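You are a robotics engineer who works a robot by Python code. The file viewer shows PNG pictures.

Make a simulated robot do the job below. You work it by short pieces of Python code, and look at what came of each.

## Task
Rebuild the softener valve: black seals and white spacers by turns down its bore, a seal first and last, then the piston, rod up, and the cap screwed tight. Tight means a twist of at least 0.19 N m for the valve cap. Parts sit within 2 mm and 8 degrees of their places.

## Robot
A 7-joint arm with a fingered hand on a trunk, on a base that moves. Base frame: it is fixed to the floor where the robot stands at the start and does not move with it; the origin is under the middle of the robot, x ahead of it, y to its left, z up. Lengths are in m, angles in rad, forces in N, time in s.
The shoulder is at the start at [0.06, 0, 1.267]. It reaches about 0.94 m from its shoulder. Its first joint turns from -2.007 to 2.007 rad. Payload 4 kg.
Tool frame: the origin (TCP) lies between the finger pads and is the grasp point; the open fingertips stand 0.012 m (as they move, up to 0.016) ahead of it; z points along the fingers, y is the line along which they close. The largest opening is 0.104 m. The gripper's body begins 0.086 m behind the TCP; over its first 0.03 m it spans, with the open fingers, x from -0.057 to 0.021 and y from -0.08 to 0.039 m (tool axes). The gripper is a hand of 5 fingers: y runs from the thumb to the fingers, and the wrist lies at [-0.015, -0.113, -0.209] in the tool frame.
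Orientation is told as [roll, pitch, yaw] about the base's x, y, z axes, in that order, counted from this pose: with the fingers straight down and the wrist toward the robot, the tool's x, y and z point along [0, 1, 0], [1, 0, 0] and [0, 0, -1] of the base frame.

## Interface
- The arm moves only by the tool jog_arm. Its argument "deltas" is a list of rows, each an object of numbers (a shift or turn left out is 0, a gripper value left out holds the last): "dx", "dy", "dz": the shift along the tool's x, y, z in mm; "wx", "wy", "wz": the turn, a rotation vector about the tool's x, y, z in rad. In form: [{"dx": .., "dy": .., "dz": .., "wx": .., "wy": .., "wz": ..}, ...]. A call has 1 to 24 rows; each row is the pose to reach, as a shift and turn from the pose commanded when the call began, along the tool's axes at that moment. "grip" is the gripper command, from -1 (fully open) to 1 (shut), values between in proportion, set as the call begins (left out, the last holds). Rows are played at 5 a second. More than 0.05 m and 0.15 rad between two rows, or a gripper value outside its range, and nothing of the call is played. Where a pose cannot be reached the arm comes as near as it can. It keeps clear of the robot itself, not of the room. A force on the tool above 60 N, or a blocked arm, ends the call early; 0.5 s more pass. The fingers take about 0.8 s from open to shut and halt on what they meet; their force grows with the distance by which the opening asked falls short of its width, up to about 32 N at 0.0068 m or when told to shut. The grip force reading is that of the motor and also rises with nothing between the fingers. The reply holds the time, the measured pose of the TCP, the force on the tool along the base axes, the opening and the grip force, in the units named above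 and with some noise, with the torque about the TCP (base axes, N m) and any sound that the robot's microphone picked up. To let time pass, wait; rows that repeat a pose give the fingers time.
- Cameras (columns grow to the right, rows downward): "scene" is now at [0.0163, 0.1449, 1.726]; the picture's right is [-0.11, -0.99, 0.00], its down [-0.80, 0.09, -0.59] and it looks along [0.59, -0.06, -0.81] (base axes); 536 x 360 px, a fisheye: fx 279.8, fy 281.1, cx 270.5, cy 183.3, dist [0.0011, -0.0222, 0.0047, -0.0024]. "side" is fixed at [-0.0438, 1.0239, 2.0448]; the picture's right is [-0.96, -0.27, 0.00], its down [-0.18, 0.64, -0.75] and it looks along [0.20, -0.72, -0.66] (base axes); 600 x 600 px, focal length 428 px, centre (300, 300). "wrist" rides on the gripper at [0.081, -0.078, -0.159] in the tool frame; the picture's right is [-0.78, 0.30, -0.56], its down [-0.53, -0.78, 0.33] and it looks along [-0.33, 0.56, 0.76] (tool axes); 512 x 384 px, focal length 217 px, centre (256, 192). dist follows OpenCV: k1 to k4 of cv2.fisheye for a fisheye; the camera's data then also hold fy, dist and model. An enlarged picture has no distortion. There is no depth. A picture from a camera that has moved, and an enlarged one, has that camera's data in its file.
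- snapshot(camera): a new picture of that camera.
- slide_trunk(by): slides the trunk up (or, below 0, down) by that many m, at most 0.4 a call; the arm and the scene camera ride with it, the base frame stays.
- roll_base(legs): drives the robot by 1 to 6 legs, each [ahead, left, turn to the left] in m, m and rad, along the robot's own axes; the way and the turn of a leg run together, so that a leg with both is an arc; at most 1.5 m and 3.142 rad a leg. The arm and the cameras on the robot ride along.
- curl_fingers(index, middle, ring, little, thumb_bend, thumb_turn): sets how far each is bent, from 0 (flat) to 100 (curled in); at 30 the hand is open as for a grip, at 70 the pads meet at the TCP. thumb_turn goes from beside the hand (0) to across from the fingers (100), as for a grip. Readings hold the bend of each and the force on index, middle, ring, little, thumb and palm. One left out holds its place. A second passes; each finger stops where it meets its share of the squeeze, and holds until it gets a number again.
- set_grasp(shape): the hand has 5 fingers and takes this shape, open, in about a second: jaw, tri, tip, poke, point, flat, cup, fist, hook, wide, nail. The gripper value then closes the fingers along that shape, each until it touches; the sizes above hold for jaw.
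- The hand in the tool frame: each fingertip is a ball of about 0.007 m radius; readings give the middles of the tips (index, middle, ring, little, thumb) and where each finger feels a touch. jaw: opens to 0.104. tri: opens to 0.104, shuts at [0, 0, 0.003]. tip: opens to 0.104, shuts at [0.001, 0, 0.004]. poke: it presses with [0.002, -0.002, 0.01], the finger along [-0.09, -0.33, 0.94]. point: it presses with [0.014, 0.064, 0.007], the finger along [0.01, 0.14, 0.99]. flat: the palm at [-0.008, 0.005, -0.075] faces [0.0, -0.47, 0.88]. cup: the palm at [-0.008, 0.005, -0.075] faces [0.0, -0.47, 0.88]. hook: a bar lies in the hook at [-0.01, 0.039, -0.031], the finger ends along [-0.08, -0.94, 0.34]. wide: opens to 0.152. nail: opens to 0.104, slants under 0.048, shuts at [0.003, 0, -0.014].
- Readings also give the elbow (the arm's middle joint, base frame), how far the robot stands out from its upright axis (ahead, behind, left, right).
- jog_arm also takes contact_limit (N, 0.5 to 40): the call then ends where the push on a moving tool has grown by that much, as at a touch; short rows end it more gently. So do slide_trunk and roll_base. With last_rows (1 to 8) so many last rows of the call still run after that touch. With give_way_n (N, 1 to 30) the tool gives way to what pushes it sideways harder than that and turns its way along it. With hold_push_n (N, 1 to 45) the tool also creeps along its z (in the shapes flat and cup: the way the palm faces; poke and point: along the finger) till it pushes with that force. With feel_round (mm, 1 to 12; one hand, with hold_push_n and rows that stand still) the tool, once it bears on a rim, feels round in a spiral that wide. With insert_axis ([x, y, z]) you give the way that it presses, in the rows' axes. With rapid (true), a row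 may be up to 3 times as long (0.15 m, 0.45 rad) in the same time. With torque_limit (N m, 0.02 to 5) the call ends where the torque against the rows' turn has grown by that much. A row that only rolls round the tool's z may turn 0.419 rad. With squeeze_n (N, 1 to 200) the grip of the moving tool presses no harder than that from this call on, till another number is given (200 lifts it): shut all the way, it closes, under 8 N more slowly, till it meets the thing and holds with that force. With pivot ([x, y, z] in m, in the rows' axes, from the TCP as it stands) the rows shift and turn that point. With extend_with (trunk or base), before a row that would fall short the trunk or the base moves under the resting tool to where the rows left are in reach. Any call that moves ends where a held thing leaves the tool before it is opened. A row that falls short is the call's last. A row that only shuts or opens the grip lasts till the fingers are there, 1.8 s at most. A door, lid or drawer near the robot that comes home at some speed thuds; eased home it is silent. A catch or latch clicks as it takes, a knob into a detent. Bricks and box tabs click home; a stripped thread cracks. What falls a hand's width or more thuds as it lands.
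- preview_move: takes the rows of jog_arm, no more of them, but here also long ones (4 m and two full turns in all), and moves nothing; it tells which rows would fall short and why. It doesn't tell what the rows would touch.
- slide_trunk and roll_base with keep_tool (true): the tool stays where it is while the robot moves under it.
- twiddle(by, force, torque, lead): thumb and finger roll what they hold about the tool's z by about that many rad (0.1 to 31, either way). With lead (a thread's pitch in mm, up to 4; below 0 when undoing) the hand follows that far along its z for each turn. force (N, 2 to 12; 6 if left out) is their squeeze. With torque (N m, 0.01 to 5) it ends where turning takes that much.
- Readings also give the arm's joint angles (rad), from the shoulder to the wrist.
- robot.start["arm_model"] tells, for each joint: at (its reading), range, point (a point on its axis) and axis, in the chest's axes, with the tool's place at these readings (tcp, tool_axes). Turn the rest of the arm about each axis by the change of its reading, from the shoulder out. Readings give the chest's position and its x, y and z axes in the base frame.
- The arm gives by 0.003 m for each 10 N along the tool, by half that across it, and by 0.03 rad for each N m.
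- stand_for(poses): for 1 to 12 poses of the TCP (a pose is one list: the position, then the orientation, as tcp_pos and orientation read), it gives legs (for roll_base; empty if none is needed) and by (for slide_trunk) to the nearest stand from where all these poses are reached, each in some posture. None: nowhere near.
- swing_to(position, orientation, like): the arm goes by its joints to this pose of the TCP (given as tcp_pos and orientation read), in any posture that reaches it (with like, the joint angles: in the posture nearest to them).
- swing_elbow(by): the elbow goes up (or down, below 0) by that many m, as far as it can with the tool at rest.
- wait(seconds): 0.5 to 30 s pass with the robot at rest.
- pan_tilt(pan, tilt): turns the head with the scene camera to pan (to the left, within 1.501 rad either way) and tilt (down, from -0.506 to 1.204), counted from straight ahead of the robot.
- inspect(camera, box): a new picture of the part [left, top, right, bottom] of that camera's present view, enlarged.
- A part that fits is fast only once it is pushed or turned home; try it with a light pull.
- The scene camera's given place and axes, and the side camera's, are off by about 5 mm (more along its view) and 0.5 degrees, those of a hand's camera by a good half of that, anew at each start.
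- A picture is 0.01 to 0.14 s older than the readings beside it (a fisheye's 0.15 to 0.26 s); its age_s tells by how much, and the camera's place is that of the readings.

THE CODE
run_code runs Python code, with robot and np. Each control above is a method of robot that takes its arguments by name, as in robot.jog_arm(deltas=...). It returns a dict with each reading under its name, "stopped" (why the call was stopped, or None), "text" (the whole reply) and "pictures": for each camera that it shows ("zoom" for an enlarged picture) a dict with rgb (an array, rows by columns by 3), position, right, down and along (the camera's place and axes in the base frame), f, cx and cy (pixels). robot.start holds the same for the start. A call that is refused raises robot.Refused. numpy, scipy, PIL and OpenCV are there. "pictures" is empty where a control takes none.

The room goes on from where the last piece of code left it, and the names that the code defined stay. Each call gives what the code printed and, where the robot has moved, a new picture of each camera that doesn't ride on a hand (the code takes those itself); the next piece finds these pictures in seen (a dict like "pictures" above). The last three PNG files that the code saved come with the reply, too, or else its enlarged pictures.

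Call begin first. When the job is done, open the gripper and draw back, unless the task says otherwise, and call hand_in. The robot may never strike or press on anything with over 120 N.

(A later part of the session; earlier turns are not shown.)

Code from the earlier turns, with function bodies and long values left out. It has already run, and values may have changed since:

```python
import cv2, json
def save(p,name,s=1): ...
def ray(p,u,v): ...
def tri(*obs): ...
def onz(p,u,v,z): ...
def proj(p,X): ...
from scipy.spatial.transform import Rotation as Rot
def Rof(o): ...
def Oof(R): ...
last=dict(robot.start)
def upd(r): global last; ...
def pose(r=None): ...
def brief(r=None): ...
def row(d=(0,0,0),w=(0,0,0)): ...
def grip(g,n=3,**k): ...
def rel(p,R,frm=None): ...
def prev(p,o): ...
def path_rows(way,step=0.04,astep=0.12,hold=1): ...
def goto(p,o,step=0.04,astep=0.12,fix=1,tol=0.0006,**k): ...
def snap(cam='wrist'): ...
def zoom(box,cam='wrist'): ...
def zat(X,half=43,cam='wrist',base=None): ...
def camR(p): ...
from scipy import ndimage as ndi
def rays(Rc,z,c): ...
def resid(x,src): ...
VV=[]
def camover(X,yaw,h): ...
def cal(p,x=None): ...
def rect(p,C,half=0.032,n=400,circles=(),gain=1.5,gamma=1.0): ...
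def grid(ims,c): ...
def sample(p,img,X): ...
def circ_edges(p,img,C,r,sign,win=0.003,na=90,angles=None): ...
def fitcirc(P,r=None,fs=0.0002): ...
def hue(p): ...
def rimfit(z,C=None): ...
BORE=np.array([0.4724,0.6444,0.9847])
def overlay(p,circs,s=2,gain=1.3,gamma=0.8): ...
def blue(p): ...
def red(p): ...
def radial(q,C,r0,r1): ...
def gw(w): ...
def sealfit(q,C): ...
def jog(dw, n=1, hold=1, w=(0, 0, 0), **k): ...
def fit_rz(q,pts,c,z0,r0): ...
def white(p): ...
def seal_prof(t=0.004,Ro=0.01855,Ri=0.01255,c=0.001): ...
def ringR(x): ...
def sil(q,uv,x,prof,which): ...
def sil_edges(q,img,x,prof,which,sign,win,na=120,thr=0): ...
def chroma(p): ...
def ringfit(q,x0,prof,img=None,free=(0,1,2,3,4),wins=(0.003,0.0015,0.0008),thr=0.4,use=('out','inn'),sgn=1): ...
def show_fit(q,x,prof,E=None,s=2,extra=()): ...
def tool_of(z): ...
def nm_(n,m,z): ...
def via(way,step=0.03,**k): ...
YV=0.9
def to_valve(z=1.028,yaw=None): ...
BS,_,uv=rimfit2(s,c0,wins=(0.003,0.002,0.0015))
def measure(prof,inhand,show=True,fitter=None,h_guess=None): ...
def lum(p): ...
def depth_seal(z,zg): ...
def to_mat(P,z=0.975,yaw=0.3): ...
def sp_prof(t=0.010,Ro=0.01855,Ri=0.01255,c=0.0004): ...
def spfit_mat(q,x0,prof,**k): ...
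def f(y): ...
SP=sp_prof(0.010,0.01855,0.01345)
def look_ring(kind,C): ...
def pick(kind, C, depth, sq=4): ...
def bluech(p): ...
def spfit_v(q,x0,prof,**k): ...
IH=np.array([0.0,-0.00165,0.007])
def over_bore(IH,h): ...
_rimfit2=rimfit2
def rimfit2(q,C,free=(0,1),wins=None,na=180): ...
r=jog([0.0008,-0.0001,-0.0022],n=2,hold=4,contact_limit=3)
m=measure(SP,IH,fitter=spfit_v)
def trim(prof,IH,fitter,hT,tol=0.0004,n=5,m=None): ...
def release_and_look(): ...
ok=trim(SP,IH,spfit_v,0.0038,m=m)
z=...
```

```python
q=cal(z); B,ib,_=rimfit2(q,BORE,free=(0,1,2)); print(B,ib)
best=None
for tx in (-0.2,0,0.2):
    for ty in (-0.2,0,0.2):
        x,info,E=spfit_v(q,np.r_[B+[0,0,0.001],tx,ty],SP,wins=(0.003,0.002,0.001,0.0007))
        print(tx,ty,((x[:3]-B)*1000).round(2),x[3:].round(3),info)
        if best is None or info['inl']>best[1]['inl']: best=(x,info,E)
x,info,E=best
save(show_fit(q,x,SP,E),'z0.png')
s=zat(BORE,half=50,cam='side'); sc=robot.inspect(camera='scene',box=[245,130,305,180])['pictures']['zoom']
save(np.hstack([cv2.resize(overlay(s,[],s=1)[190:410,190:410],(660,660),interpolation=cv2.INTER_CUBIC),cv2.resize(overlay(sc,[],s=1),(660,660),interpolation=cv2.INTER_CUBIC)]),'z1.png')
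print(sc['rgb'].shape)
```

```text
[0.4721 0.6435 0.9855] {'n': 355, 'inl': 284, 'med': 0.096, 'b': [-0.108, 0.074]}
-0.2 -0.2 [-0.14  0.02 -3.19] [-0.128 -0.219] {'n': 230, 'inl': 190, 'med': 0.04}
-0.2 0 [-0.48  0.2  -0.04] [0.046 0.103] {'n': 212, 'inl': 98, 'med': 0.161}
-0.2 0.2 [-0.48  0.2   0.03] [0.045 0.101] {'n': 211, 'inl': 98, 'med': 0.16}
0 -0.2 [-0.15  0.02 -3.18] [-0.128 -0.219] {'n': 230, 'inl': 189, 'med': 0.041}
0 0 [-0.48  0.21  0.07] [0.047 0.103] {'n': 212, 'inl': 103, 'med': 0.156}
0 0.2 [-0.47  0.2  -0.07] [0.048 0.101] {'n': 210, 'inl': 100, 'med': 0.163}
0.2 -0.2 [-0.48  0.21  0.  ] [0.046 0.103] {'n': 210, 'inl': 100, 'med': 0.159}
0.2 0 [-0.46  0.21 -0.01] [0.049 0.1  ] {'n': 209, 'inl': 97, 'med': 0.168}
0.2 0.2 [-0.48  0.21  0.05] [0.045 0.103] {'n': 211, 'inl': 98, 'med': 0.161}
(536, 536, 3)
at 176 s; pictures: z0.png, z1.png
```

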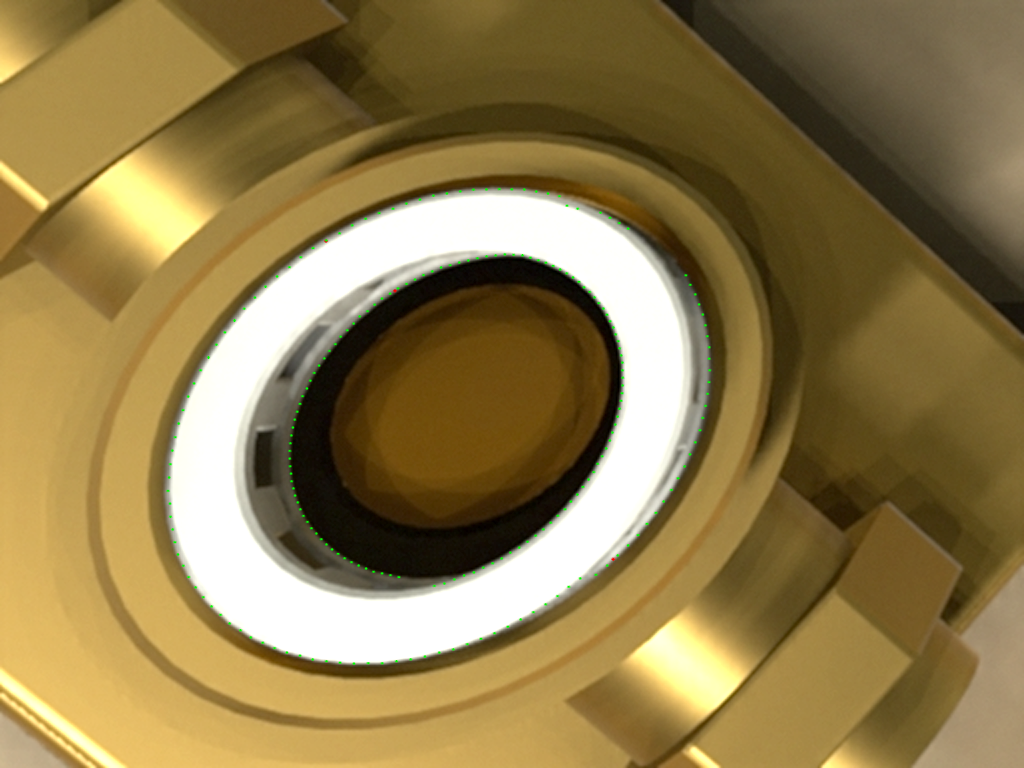

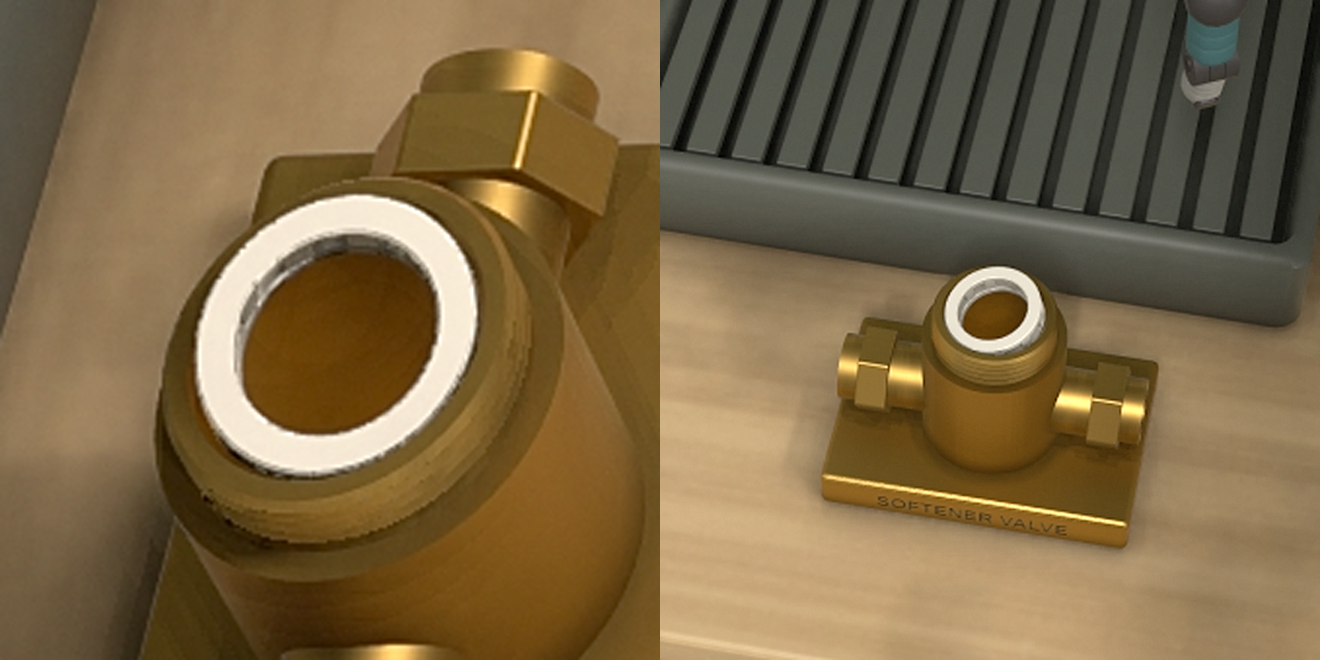

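```python
u=np.array([0.863,-0.505,0]); tipi=np.array([0.0,0.0305,0.004])
R=Rof([0,0,YV]); T=BORE+u*0.0155-R@tipi+[0,0,0.007+0.010]
goto([T[0],T[1],1.04],[0,0,YV],fix=0)
goto(T,[0,0,YV],step=0.008,fix=0,contact_limit=3); brief()
goto(T,[0,0,YV],fix=0); brief()
p,R=pose(); print('index tip rel',(p+R@np.array(last['fingertips'][0])-BORE)*1000)
z=zat(BORE,half=36); s=zat(BORE,half=50,cam='side')
def pair(z,s): return np.hstack([overlay(z,[],gain=1.1)[:,100:900],overlay(s,[],s=4)[800:1568,820:1588]])
save(pair(z,s),'m.png')
```

```text
t 179.2 p [0.4643 0.6126 1.0049] o [ 0.002 -0.003  0.9  ] F [0.3, -0.2, 0.8] M [0.0, 0.0, 0.01] w 0.0461 g 0.1 ff [0.0, 0.1, 0.0, 0.0, 0.0, 0.0]  
t 179.8 p [0.4663 0.6125 1.0039] o [ 0.002 -0.003  0.9  ] F [0.4, -0.6, -0.1] M [-0.03, -0.04, -0.01] w 0.0461 g 0.0 ff [0.1, 0.0, 0.1, 0.0, 0.1, 0.0]  
index tip rel [11.7796 -7.2659 15.6938]
at 180 s; pictures: scene, side, m.png
```

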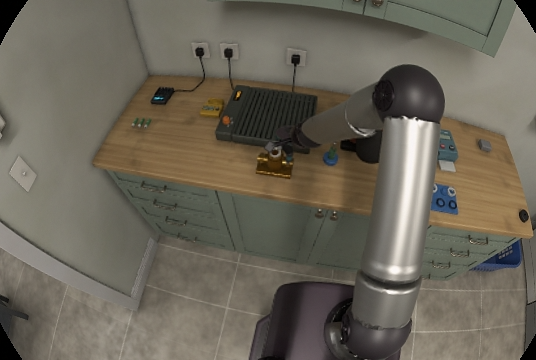

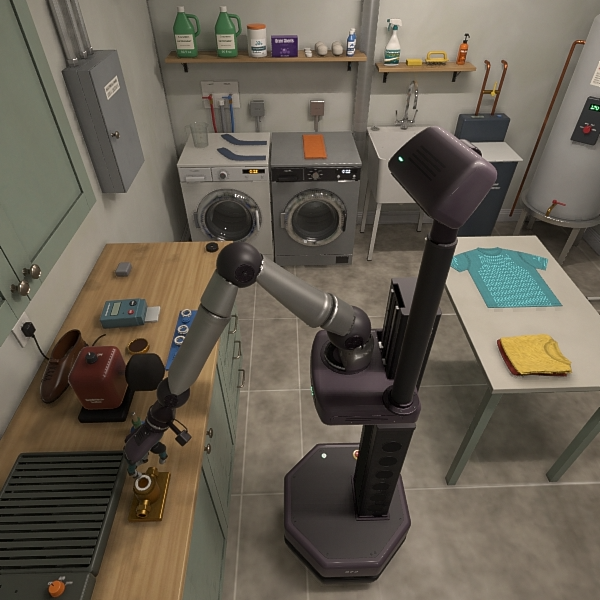

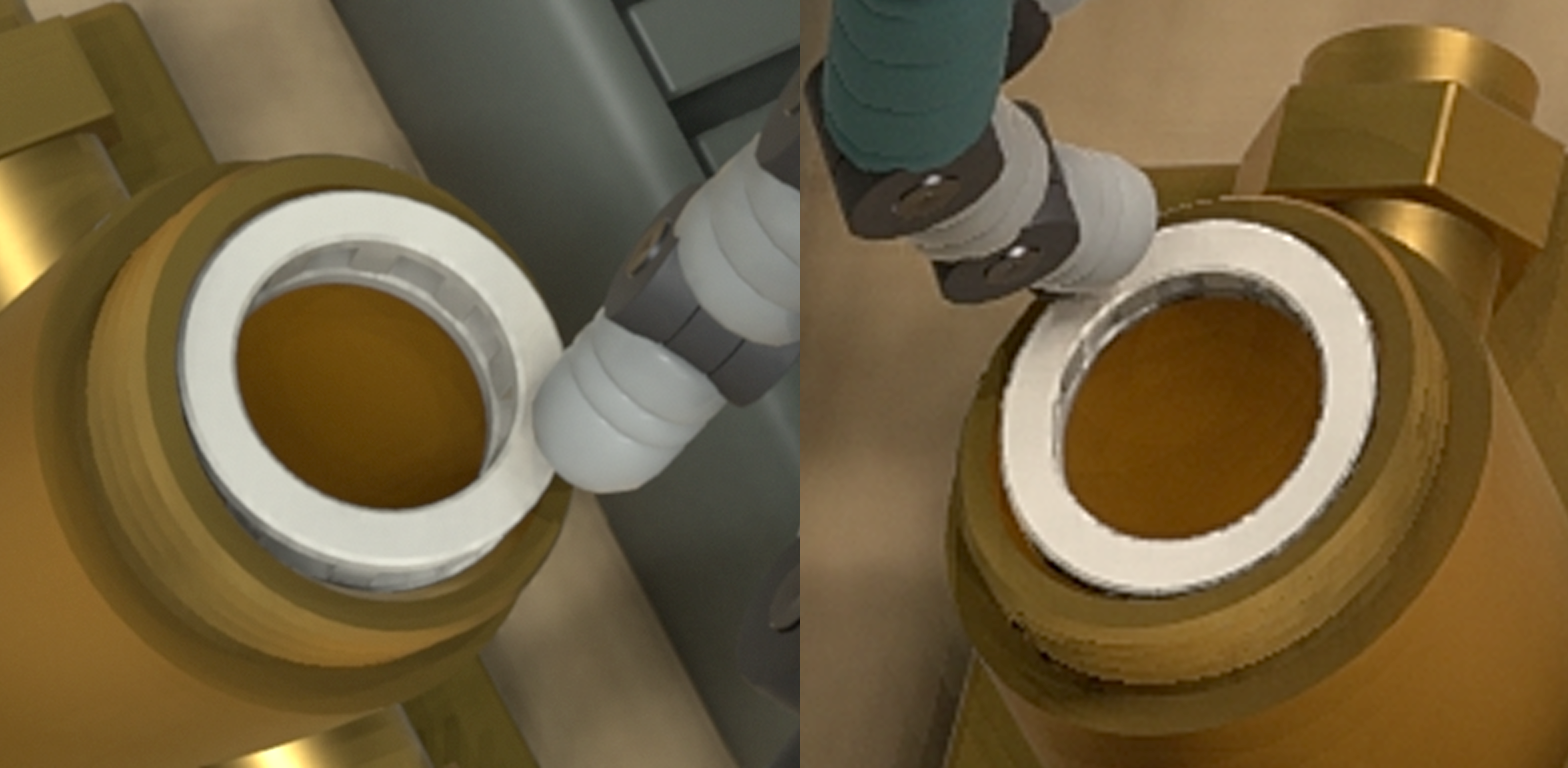

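```python
jog([0.001,-0.0005,0],hold=1)
ims=[]
for i in range(9):
    r=jog([0,0,-0.001],n=2,hold=2,contact_limit=4)
    z=zat(BORE,half=36); q=cal(z)
    wh=float((sample(q,bluech(q),BORE+0.016*np.array([[np.cos(a),np.sin(a),0] for a in np.linspace(0,6.28,30)]))>110).mean())
    print(r['tcp_pos'],r.get('mean force'),r['finger forces'][0],r['stopped'],round(wh,2))
    ims.append(cv2.resize(z['rgb'],(384,288)))
    if r['stopped'] or wh<0.3 or r['finger forces'][0]>4: break
save(grid(ims,3),'m.png')
```

```text
[0.4679, 0.6123, 1.0039] [-0.23, 0.09, 0.18] 0.4 None 1.0
[0.4681, 0.6124, 1.0036] [-0.5, 0.37, 1.6] 1.8 None 1.0
[0.4699, 0.6102, 1.0029] [-0.11, -0.43, 3.42] 3.3 None 0.77
[0.468, 0.6113, 1.0016] [-0.53, -0.62, 4.25] 5.4 None 0.8
at 184 s; pictures: scene, side, m.png
```

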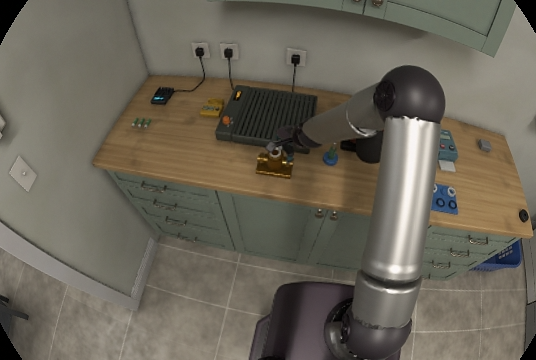

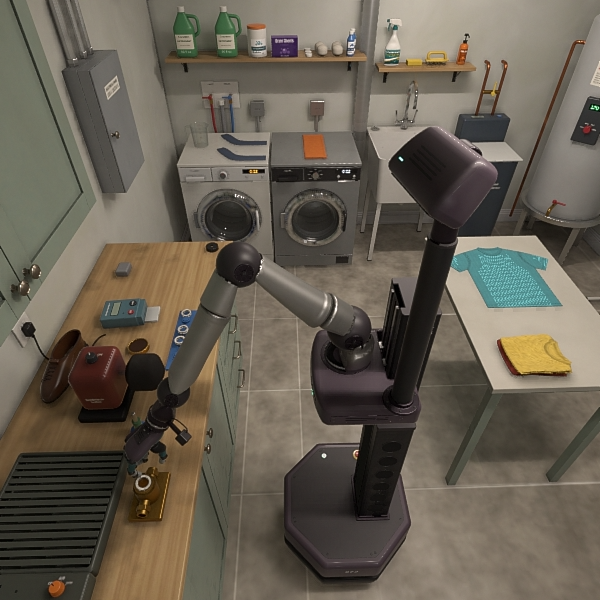

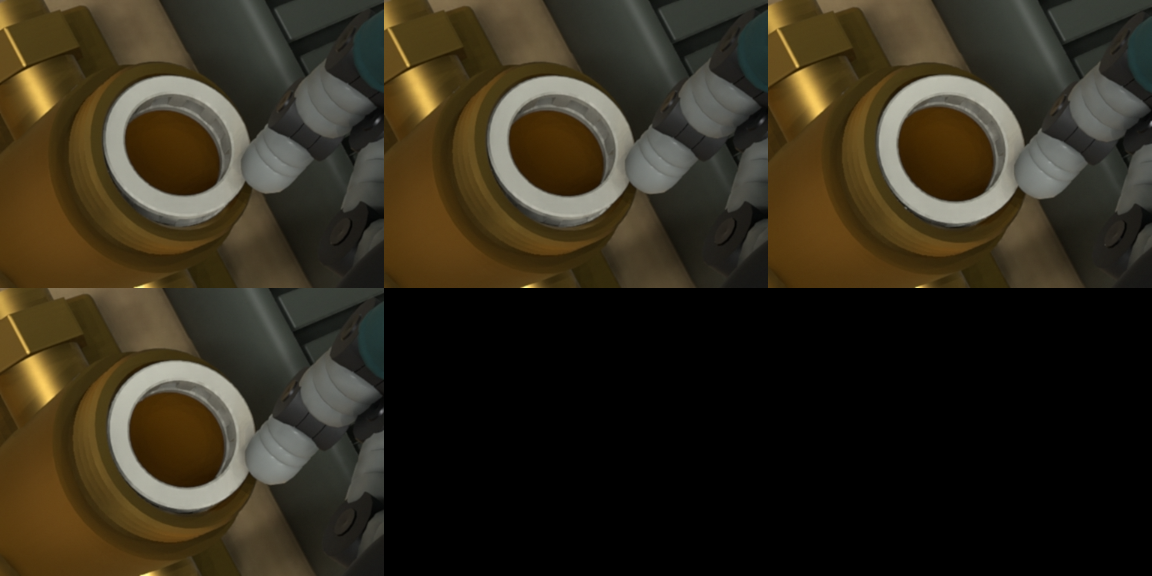

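```python
def fit_cocked(z,guesses=None,dz=-0.003):
    q=cal(z); B,ib,_=rimfit2(q,BORE)
    res=[]
    for tx,ty in guesses or [(a,b) for a in (-0.25,0,0.25) for b in (-0.25,0,0.25)]:
        try: x,info,E=spfit_v(q,np.r_[B+[0,0,dz],tx,ty],SP,wins=(0.003,0.002,0.001,0.0007))
        except Exception as e: continue
        res.append((info['inl'],x,info,E))
    res.sort(key=lambda t:-t[0]); _,x,info,E=res[0]; n=ringR(x)[:,2]
    print('rim',B.round(4),ib['inl'],'ring rel',((x[:3]-B)*1000).round(2),'tilt deg',round(np.degrees(np.arccos(n[2])),1),'high dir',(-n[:2]/np.linalg.norm(n[:2])).round(2),info)
    return q,B,x,E
q,B,x,E=fit_cocked(z)
print(last['touch'],last['fingertips'][0]); p,R=pose(); print('touch rel',(p+R@np.array(last['touch'][0])-BORE)*1000)
s=zat(BORE,half=50,cam='side')
save(np.hstack([show_fit(q,x,SP,E)[:,100:900],overlay(s,[],s=4)[800:1568,820:1588]]),'m.png')
```

```text
rim [0.4732 0.644  0.9847] 131 ring rel [-1.53 -0.64  0.36] tilt deg 13.2 high dir [1.   0.02] {'n': 185, 'inl': 162, 'med': 0.042}
[[0.0021, 0.0319, 0.0113], None, None, None, None] [0.0001, 0.0295, 0.0036]
touch rel [13.8505 -6.7564  5.8257]
at 184 s; pictures: m.png
```

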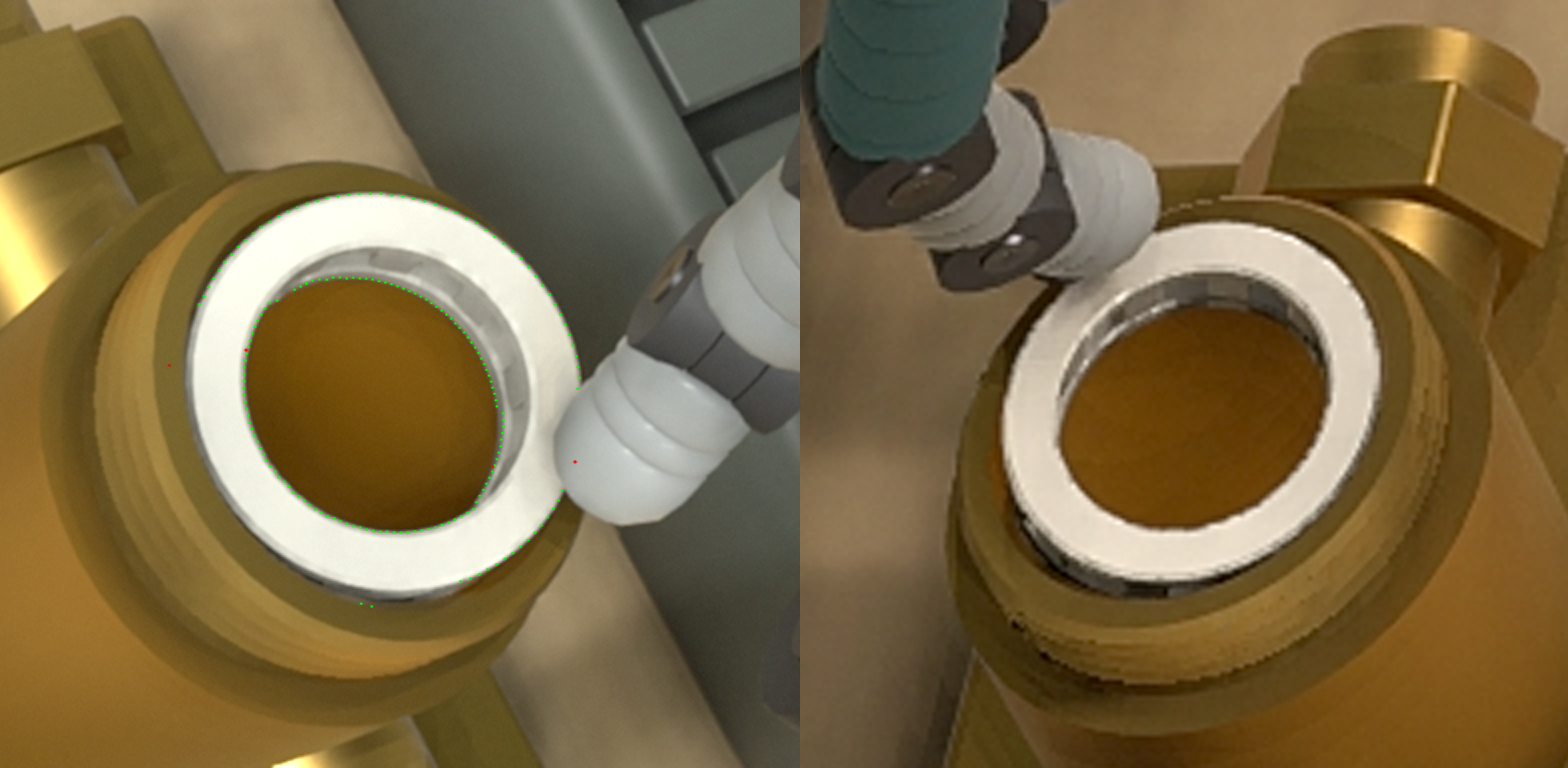

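```python
jog([0,0,0.03],n=4)
goto([BORE[0],BORE[1],1.03],[0,0,1.5],fix=0); upd(robot.wait(seconds=0.5)); brief(); print(last['joint angles'])
za=zat(BORE,half=36); qa,Ba,xa,Ea=fit_cocked(za)
s=zat(BORE,half=50,cam='side')
res=[]
for tx,ty in [(0,-0.23),(0.1,-0.2),(-0.1,-0.2)]:
    x,info,E=spfit_v(s,np.r_[BS+[0,0,-0.002],tx,ty],SP,free=(0,1,3,4),wins=(0.003,0.002,0.0015)); print('side',(x[:3]-BS)*1000,x[3:],info)
goto(camover(BORE,0.9,1.05),[0,0,0.9],fix=0); upd(robot.wait(seconds=0.5))
zb=zat(BORE,half=44); qb,Bb,xb,Eb=fit_cocked(zb)
save(np.hstack([show_fit(qa,xa,SP,Ea)[:,100:900],show_fit(qb,xb,SP,Eb)[:,100:900]]),'m.png')
```

```text
t 187.6 p [0.4718 0.6447 1.0315] o [0.003 0.006 1.503] F [-0.5, -0.1, -0.1] M [-0.01, 0.01, -0.01] w 0.0478 g 0.1 ff [0.0, 0.0, 0.0, 0.1, 0.0, 0.1]  
[0.089, 0.977, 0.613, 1.438, 0.087, 0.454, -1.089]
rim [0.4737 0.6442 0.9847] 114 ring rel [-0.88 -0.74  0.17] tilt deg 13.6 high dir [ 1.   -0.06] {'n': 202, 'inl': 179, 'med': 0.047}
side [ 0.0172 -0.3779 -2.    ] [-0.0163 -0.2602] {'n': 195, 'inl': 130, 'med': 0.095}
side [-0.0621 -0.3105 -2.    ] [-0.6249 -0.6014] {'n': 194, 'inl': 122, 'med': 0.106}
side [ 0.018  -0.3751 -2.    ] [-0.0162 -0.2601] {'n': 195, 'inl': 130, 'med': 0.091}
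rim [0.4716 0.6447 0.9847] 193 ring rel [-0.08 -0.05 -0.88] tilt deg 14.8 high dir [ 1. -0.] {'n': 228, 'inl': 192, 'med': 0.051}
at 190 s; pictures: scene, side, m.png
```

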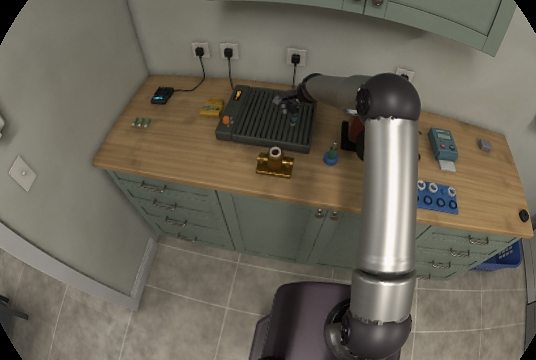

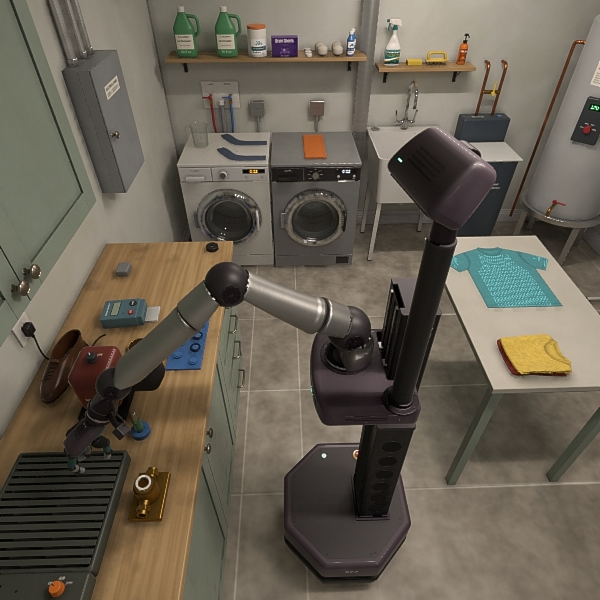

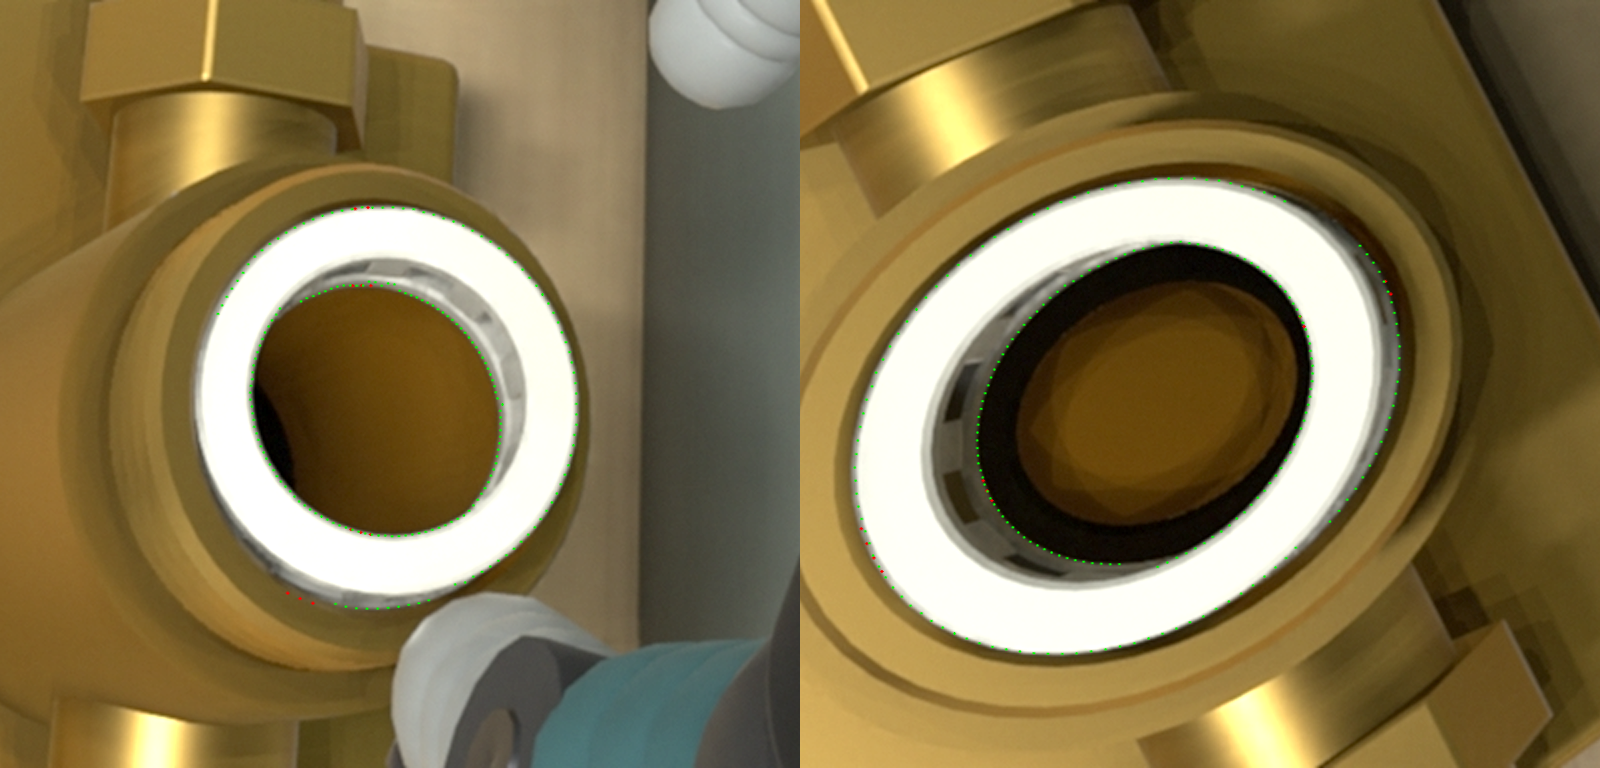

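```python
th=np.radians(14.5)
RT=Rot.from_rotvec([0,-th,0]).as_matrix()@Rof([0,0,np.pi/2])
G=BORE+[0.0008,0,0.007]
T=G-RT@np.array([0.0,-0.0006,0.0035])
print(prev(T,Oof(RT))[:40])
goto([0.48,0.64,1.04],[0,0,1.3],fix=0)
goto(T+[0,0,0.03],RT,fix=0)
goto(T+[0,0,0.006],RT,step=0.006,fix=0,contact_limit=3); upd(robot.wait(seconds=0.5)); brief()
def tips_rel(z,B):
    p,R=tool_of(z)
    return [((p+R@np.array(last['fingertips'][i])-B)*1000).round(1) for i in (0,4)]
def look2(save_=True):
    z=zat(BORE,half=40); q=cal(z); B,ib,_=rimfit2(q,BORE); B3,_,_=rimfit2(q,B,free=(0,1,2),wins=(0.0007,0.0005))
    p,R=tool_of(z); print('rim',B.round(4),ib['inl'],B3.round(4),'tool rel (pic)',((p-B)*1000).round(1),'(arm)',((pose()[0]-BORE)*1000).round(1),'tips',tips_rel(z,B))
    s=zat(BORE,half=50,cam='side')
    if save_: save(np.hstack([overlay(q,[(B,0.02017,(0,255,255))],gain=1.1)[:,100:900],overlay(s,[],s=4)[800:1568,820:1588]]),'m.png')
    return z,B,p-B
z,B,d=look2(); print('want',(T-BORE)*1000)
```

```text
every row is in reach
fingertips at the 
t 194.7 p [0.4717 0.6452 1.0007] o [-0.248  0.003  1.575] F [0.6, 0.3, 0.4] M [0.03, 0.01, -0.01] w 0.0478 g 0.1 ff [0.0, 0.0, 0.0, 0.0, 0.0, 0.1]  
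rim [0.4703 0.6429 0.9847] 63 [0.471  0.6433 0.9836] tool rel (pic) [ 1.9  1.8 15.3] (arm) [-0.7  0.8 16. ] tips [array([ 2.6, 31.3, 11.7]), array([  2.7, -29.6,  12.4])]
want [-0.0763  0.6    10.3885]
at 195 s; pictures: scene, side, m.png
```

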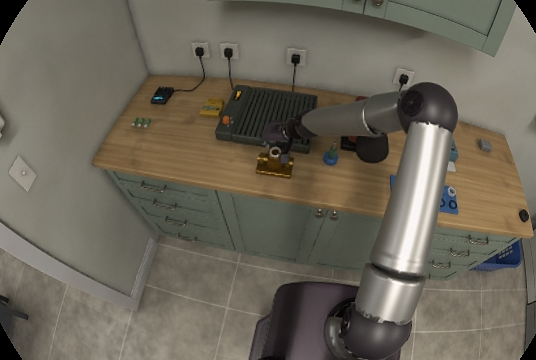

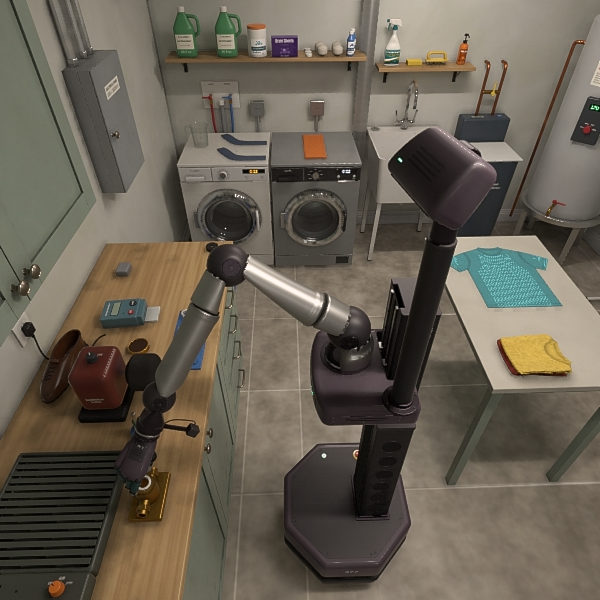

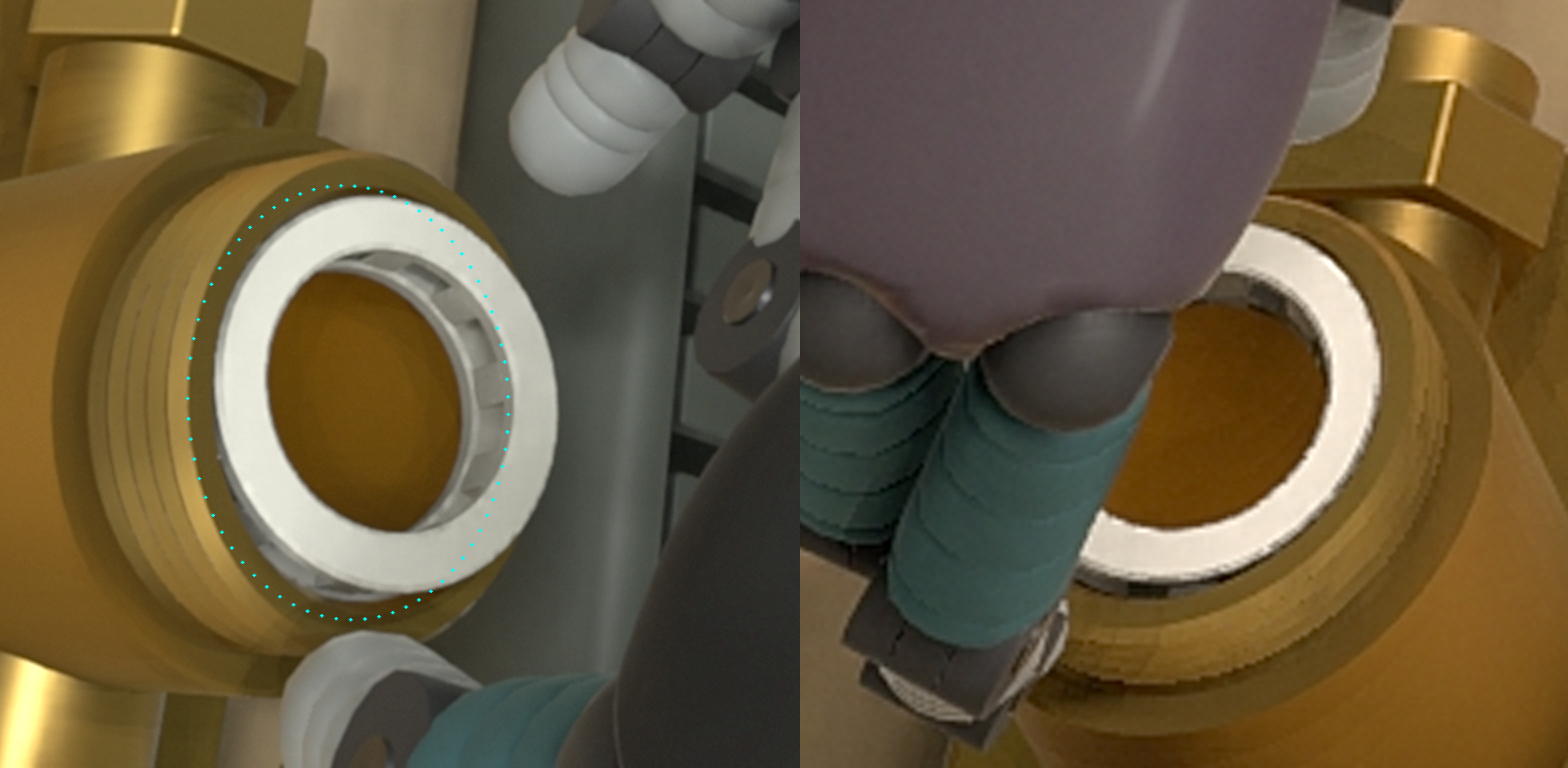

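```python
r=jog([0.0006,-0.0002,-0.0054],n=3,hold=3,contact_limit=3); brief(); print(r.get('mean force'))
r=grip(1,n=8,squeeze_n=4); brief(); print(r['fingertips'][0],r['fingertips'][4],r['touch'],r['mean force'])
p,R=pose()
for t in r['touch']:
    if t: print('touch rel',((p+R@np.array(t)-BORE)*1000).round(1))
z,B,d=look2()
```

```text
t 196.1 p [0.4731 0.6461 0.9959] o [-0.248  0.003  1.577] F [0.8, 1.0, -0.3] M [-0.04, 0.0, 0.01] w 0.0478 g 0.0 ff [0.0, 0.0, 0.1, 0.0, 0.0, 0.0]  
[0.17, 0.19, 0.11]
t 198.9 p [0.4726 0.6449 0.9957] o [-0.248  0.001  1.577] F [-1.4, 0.2, 2.4] M [0.02, 0.0, 0.02] w 0.0296 g 4.3 ff [2.8, 0.1, 0.0, 0.0, 3.0, 0.0]  
[-0.0002, 0.0216, 0.003] [0.0, -0.0219, 0.0021] [[0.0022, 0.0212, 0.011], None, None, None, [0.0002, -0.0178, 0.0077]] [-0.42, -0.23, 1.41]
touch rel [ 0.6 21.7 -0.2]
touch rel [  2.  -17.3   3.5]
rim [0.4712 0.6428 0.9847] 61 [0.4714 0.643  0.9844] tool rel (pic) [ 1.4  2.  11.1] (arm) [ 0.2  0.5 11. ] tips [array([ 2.2, 23.6,  8.1]), array([  2. , -19.9,   9.1])]
at 199 s; pictures: scene, side, m.png
```

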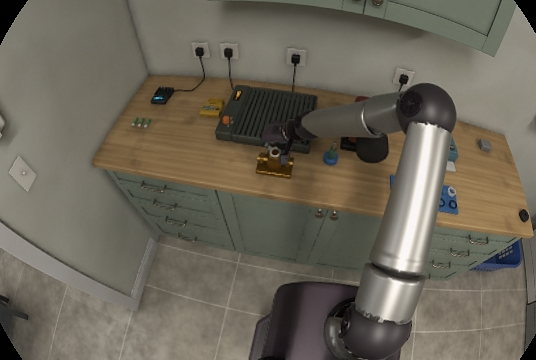

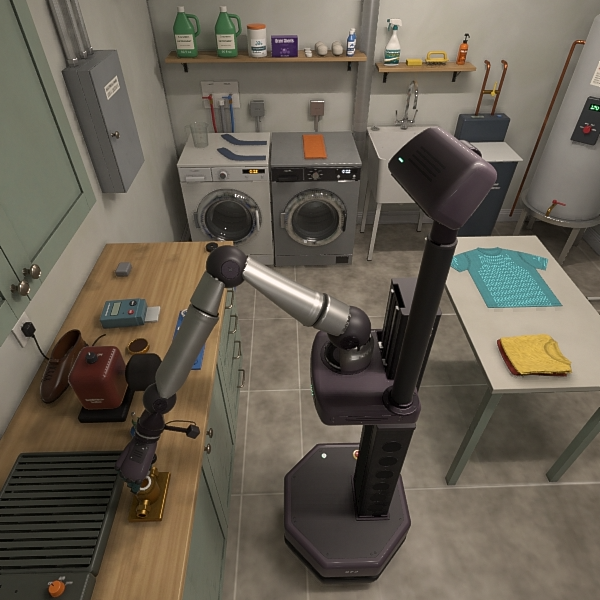

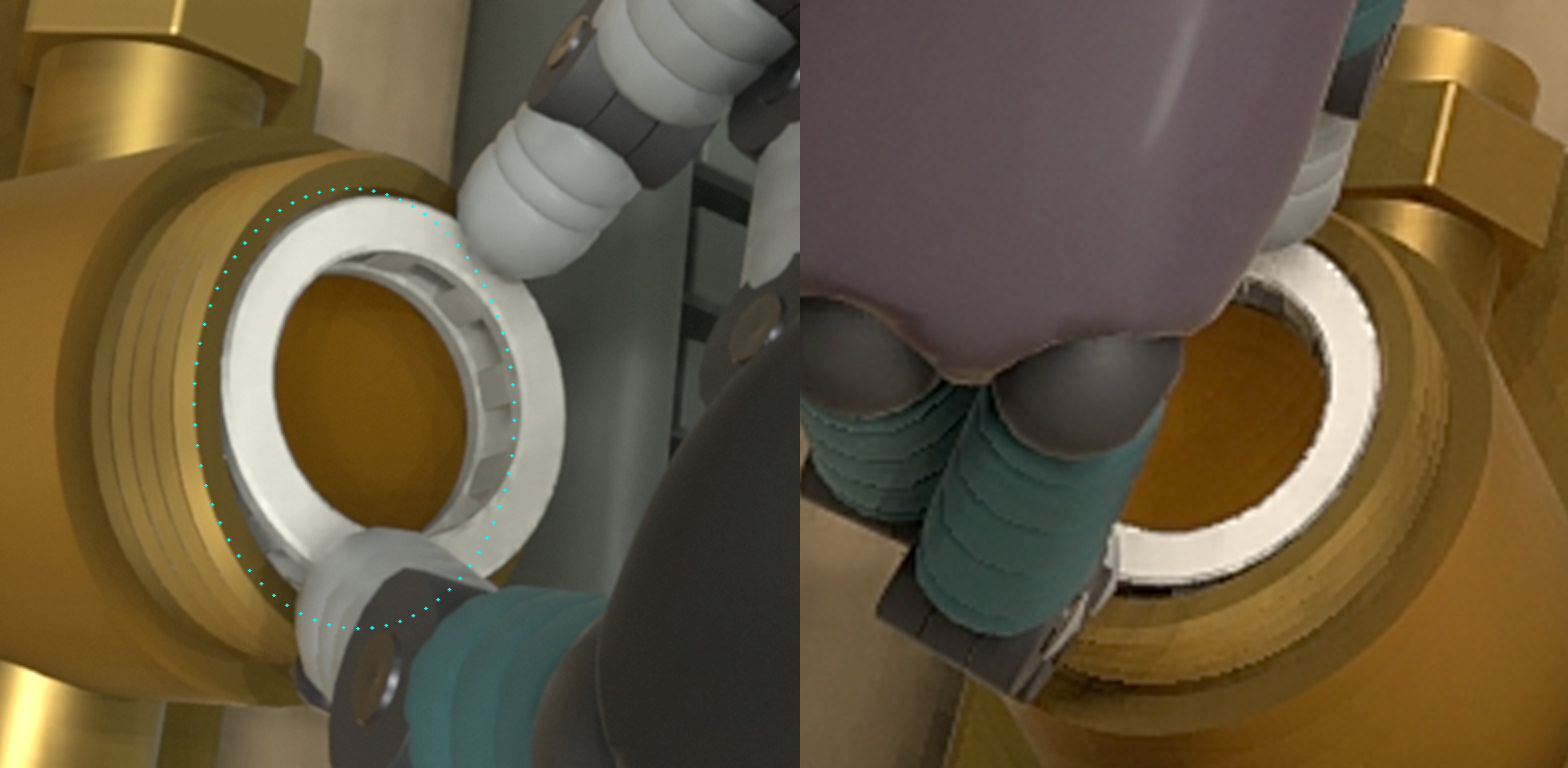

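```python
def turn_about(P,wb,dw=(0,0,0),n=4,hold=2,**k):
    p,R=pose(); rows=[]
    for i in range(1,n+1):
        f=i/n; Q=Rot.from_rotvec(np.array(wb)*f).as_matrix()
        pi=P+Q@(p-P)+np.array(dw)*f
        rows.append(row(*rel(pi,Q@R)))
    return upd(robot.jog_arm(deltas=rows+[rows[-1]]*hold,**k))
r=turn_about(BORE+[0,0,-0.0016],[0,0.07,0],dw=[0,0,0.002],n=6,hold=3); brief(); print(r['touch'],r['mean force'])
z=zat(BORE,half=40); q=cal(z); p,R=tool_of(z)
x,info,E=spfit_v(q,np.r_[BORE+[0,0,0.0],0,-0.2],SP,wins=(0.003,0.002,0.001,0.0007)); print((x[:3]-BORE)*1000,x[3:],info,'in hand',R.T@(x[:3]-p)*1000,R.T@ringR(x)[:,2])
save(show_fit(q,x,SP,E),'m.png')
```

```text
t 200.9 p [0.4727 0.6453 0.9985] o [-0.186  0.002  1.57 ] F [0.1, -0.5, 4.0] M [-0.01, 0.02, -0.03] w 0.024 g 3.6 ff [2.5, 0.1, 0.1, 0.1, 3.3, 0.0]  
[[0.0005, 0.0166, 0.0106], None, None, None, [0.0003, -0.0168, 0.0101]] [-0.29, -0.51, 4.25]
[-1.2596 -0.5063  0.8157] [-0.0231 -0.239 ] {'n': 147, 'inl': 123, 'med': 0.041} in hand [ 4.053  -1.356  12.6706] [ 0.0523  0.0197 -0.9984]
at 201 s; pictures: scene, side, m.png
```

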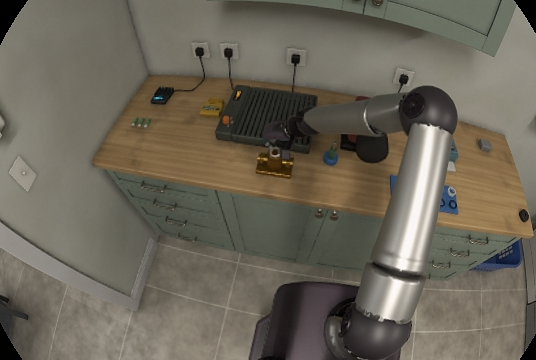

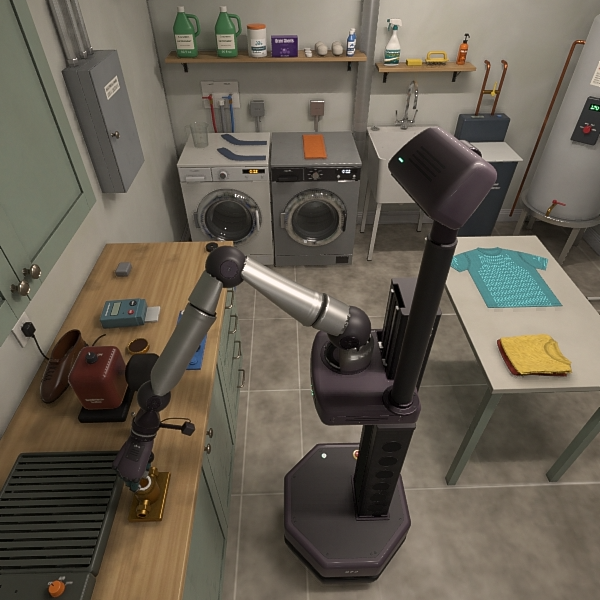

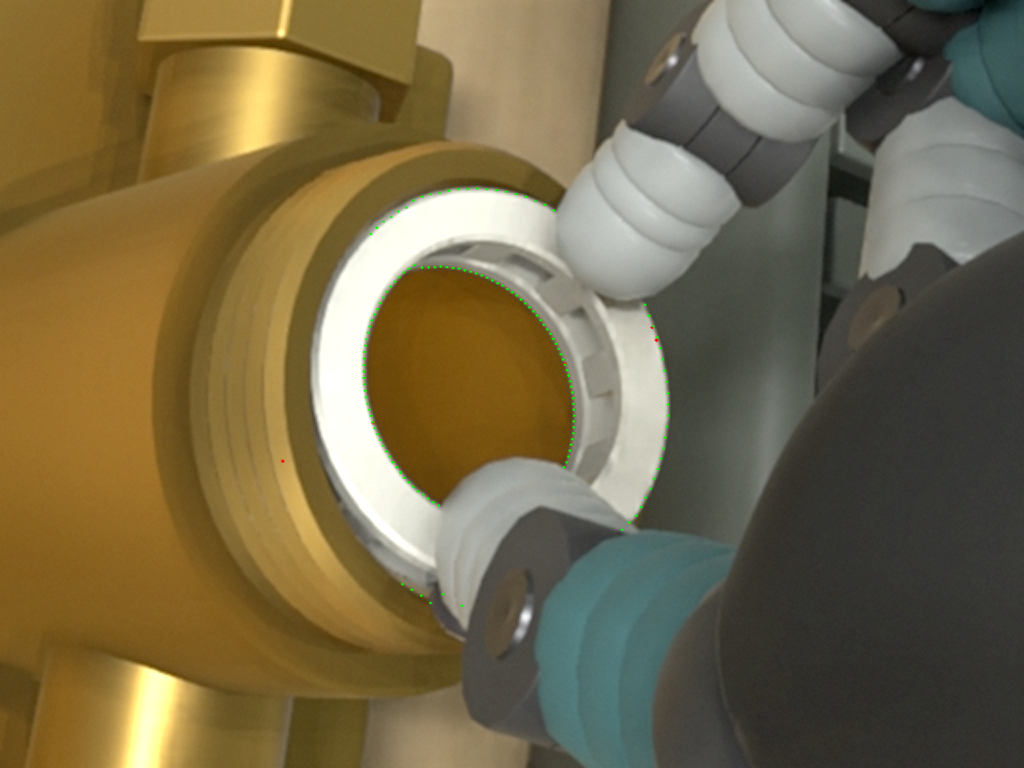

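```python
r=jog([0,0,0.012],n=2,hold=1,grip=gw(0.03)); brief()
goto([BORE[0],BORE[1],1.04],[0,0,0.9],fix=0,grip=gw(0.046)); upd(robot.wait(seconds=0.5))
za=zat(BORE,half=36); qa,Ba,xa,Ea=fit_cocked(za)
ims=[]
r=upd(robot.set_grasp(shape='nail'))
for w_ in (0.05,0.044,0.036):
    r=grip(gw(w_),n=5); print(w_,r['width'],r['fingertips'][0],r['fingertips'][4],r['bend'])
ims.append(zat(pose()[0]+[0,0,0.012],half=50)); ims.append(zat(pose()[0],half=50,cam='side'))
save(np.hstack([overlay(ims[0],[],gain=1.1)[:,100:900],overlay(ims[1],[],s=3)[450:1218,450:1218]]),'m.png')
r=upd(robot.set_grasp(shape='poke')); r=upd(robot.wait(seconds=1)); print(r['fingertips'],r['bend'])
ims=[zat(pose()[0]+[0,0,0.012],half=60),zat(pose()[0],half=50,cam='side')]
save(np.hstack([overlay(ims[0],[],gain=1.1)[:,100:900],overlay(ims[1],[],s=3)[450:1218,450:1218]]),'m2.png')
```

```text
t 202.1 p [0.4747 0.645  1.0108] o [-0.186  0.002  1.571] F [-1.0, -0.8, 0.1] M [0.0, 0.03, -0.02] w 0.0278 g 0.0 ff [0.0, 0.0, 0.0, 0.1, 0.0, 0.1]  
rim [0.4726 0.6445 0.9847] 103 ring rel [-0.75 -0.35  0.29] tilt deg 15.2 high dir [0.99 0.14] {'n': 205, 'inl': 177, 'med': 0.047}
0.05 0.0499 [0.0001, 0.0321, -0.0121] [-0.0006, -0.0328, -0.013] [58.0, 93.0, 95.0, 96.0, 38.0, 100.0]
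0.044 0.0435 [0.002, 0.0293, -0.0144] [0.0003, -0.0299, -0.0148] [63.0, 93.0, 95.0, 96.0, 40.0, 100.0]
0.036 0.0371 [0.0023, 0.0255, -0.0137] [0.001, -0.0258, -0.0149] [67.0, 93.0, 95.0, 96.0, 46.0, 100.0]
[[0.0021, -0.0007, 0.0027], [-0.0092, -0.003, -0.0476], [-0.0241, -0.0072, -0.0558], [-0.037, -0.0077, -0.0613], [0.006, -0.0028, -0.0414]] [71.0, 93.0, 95.0, 96.0, 100.0, 100.0]
at 213 s; pictures: scene, side, m.png, m2.png
```

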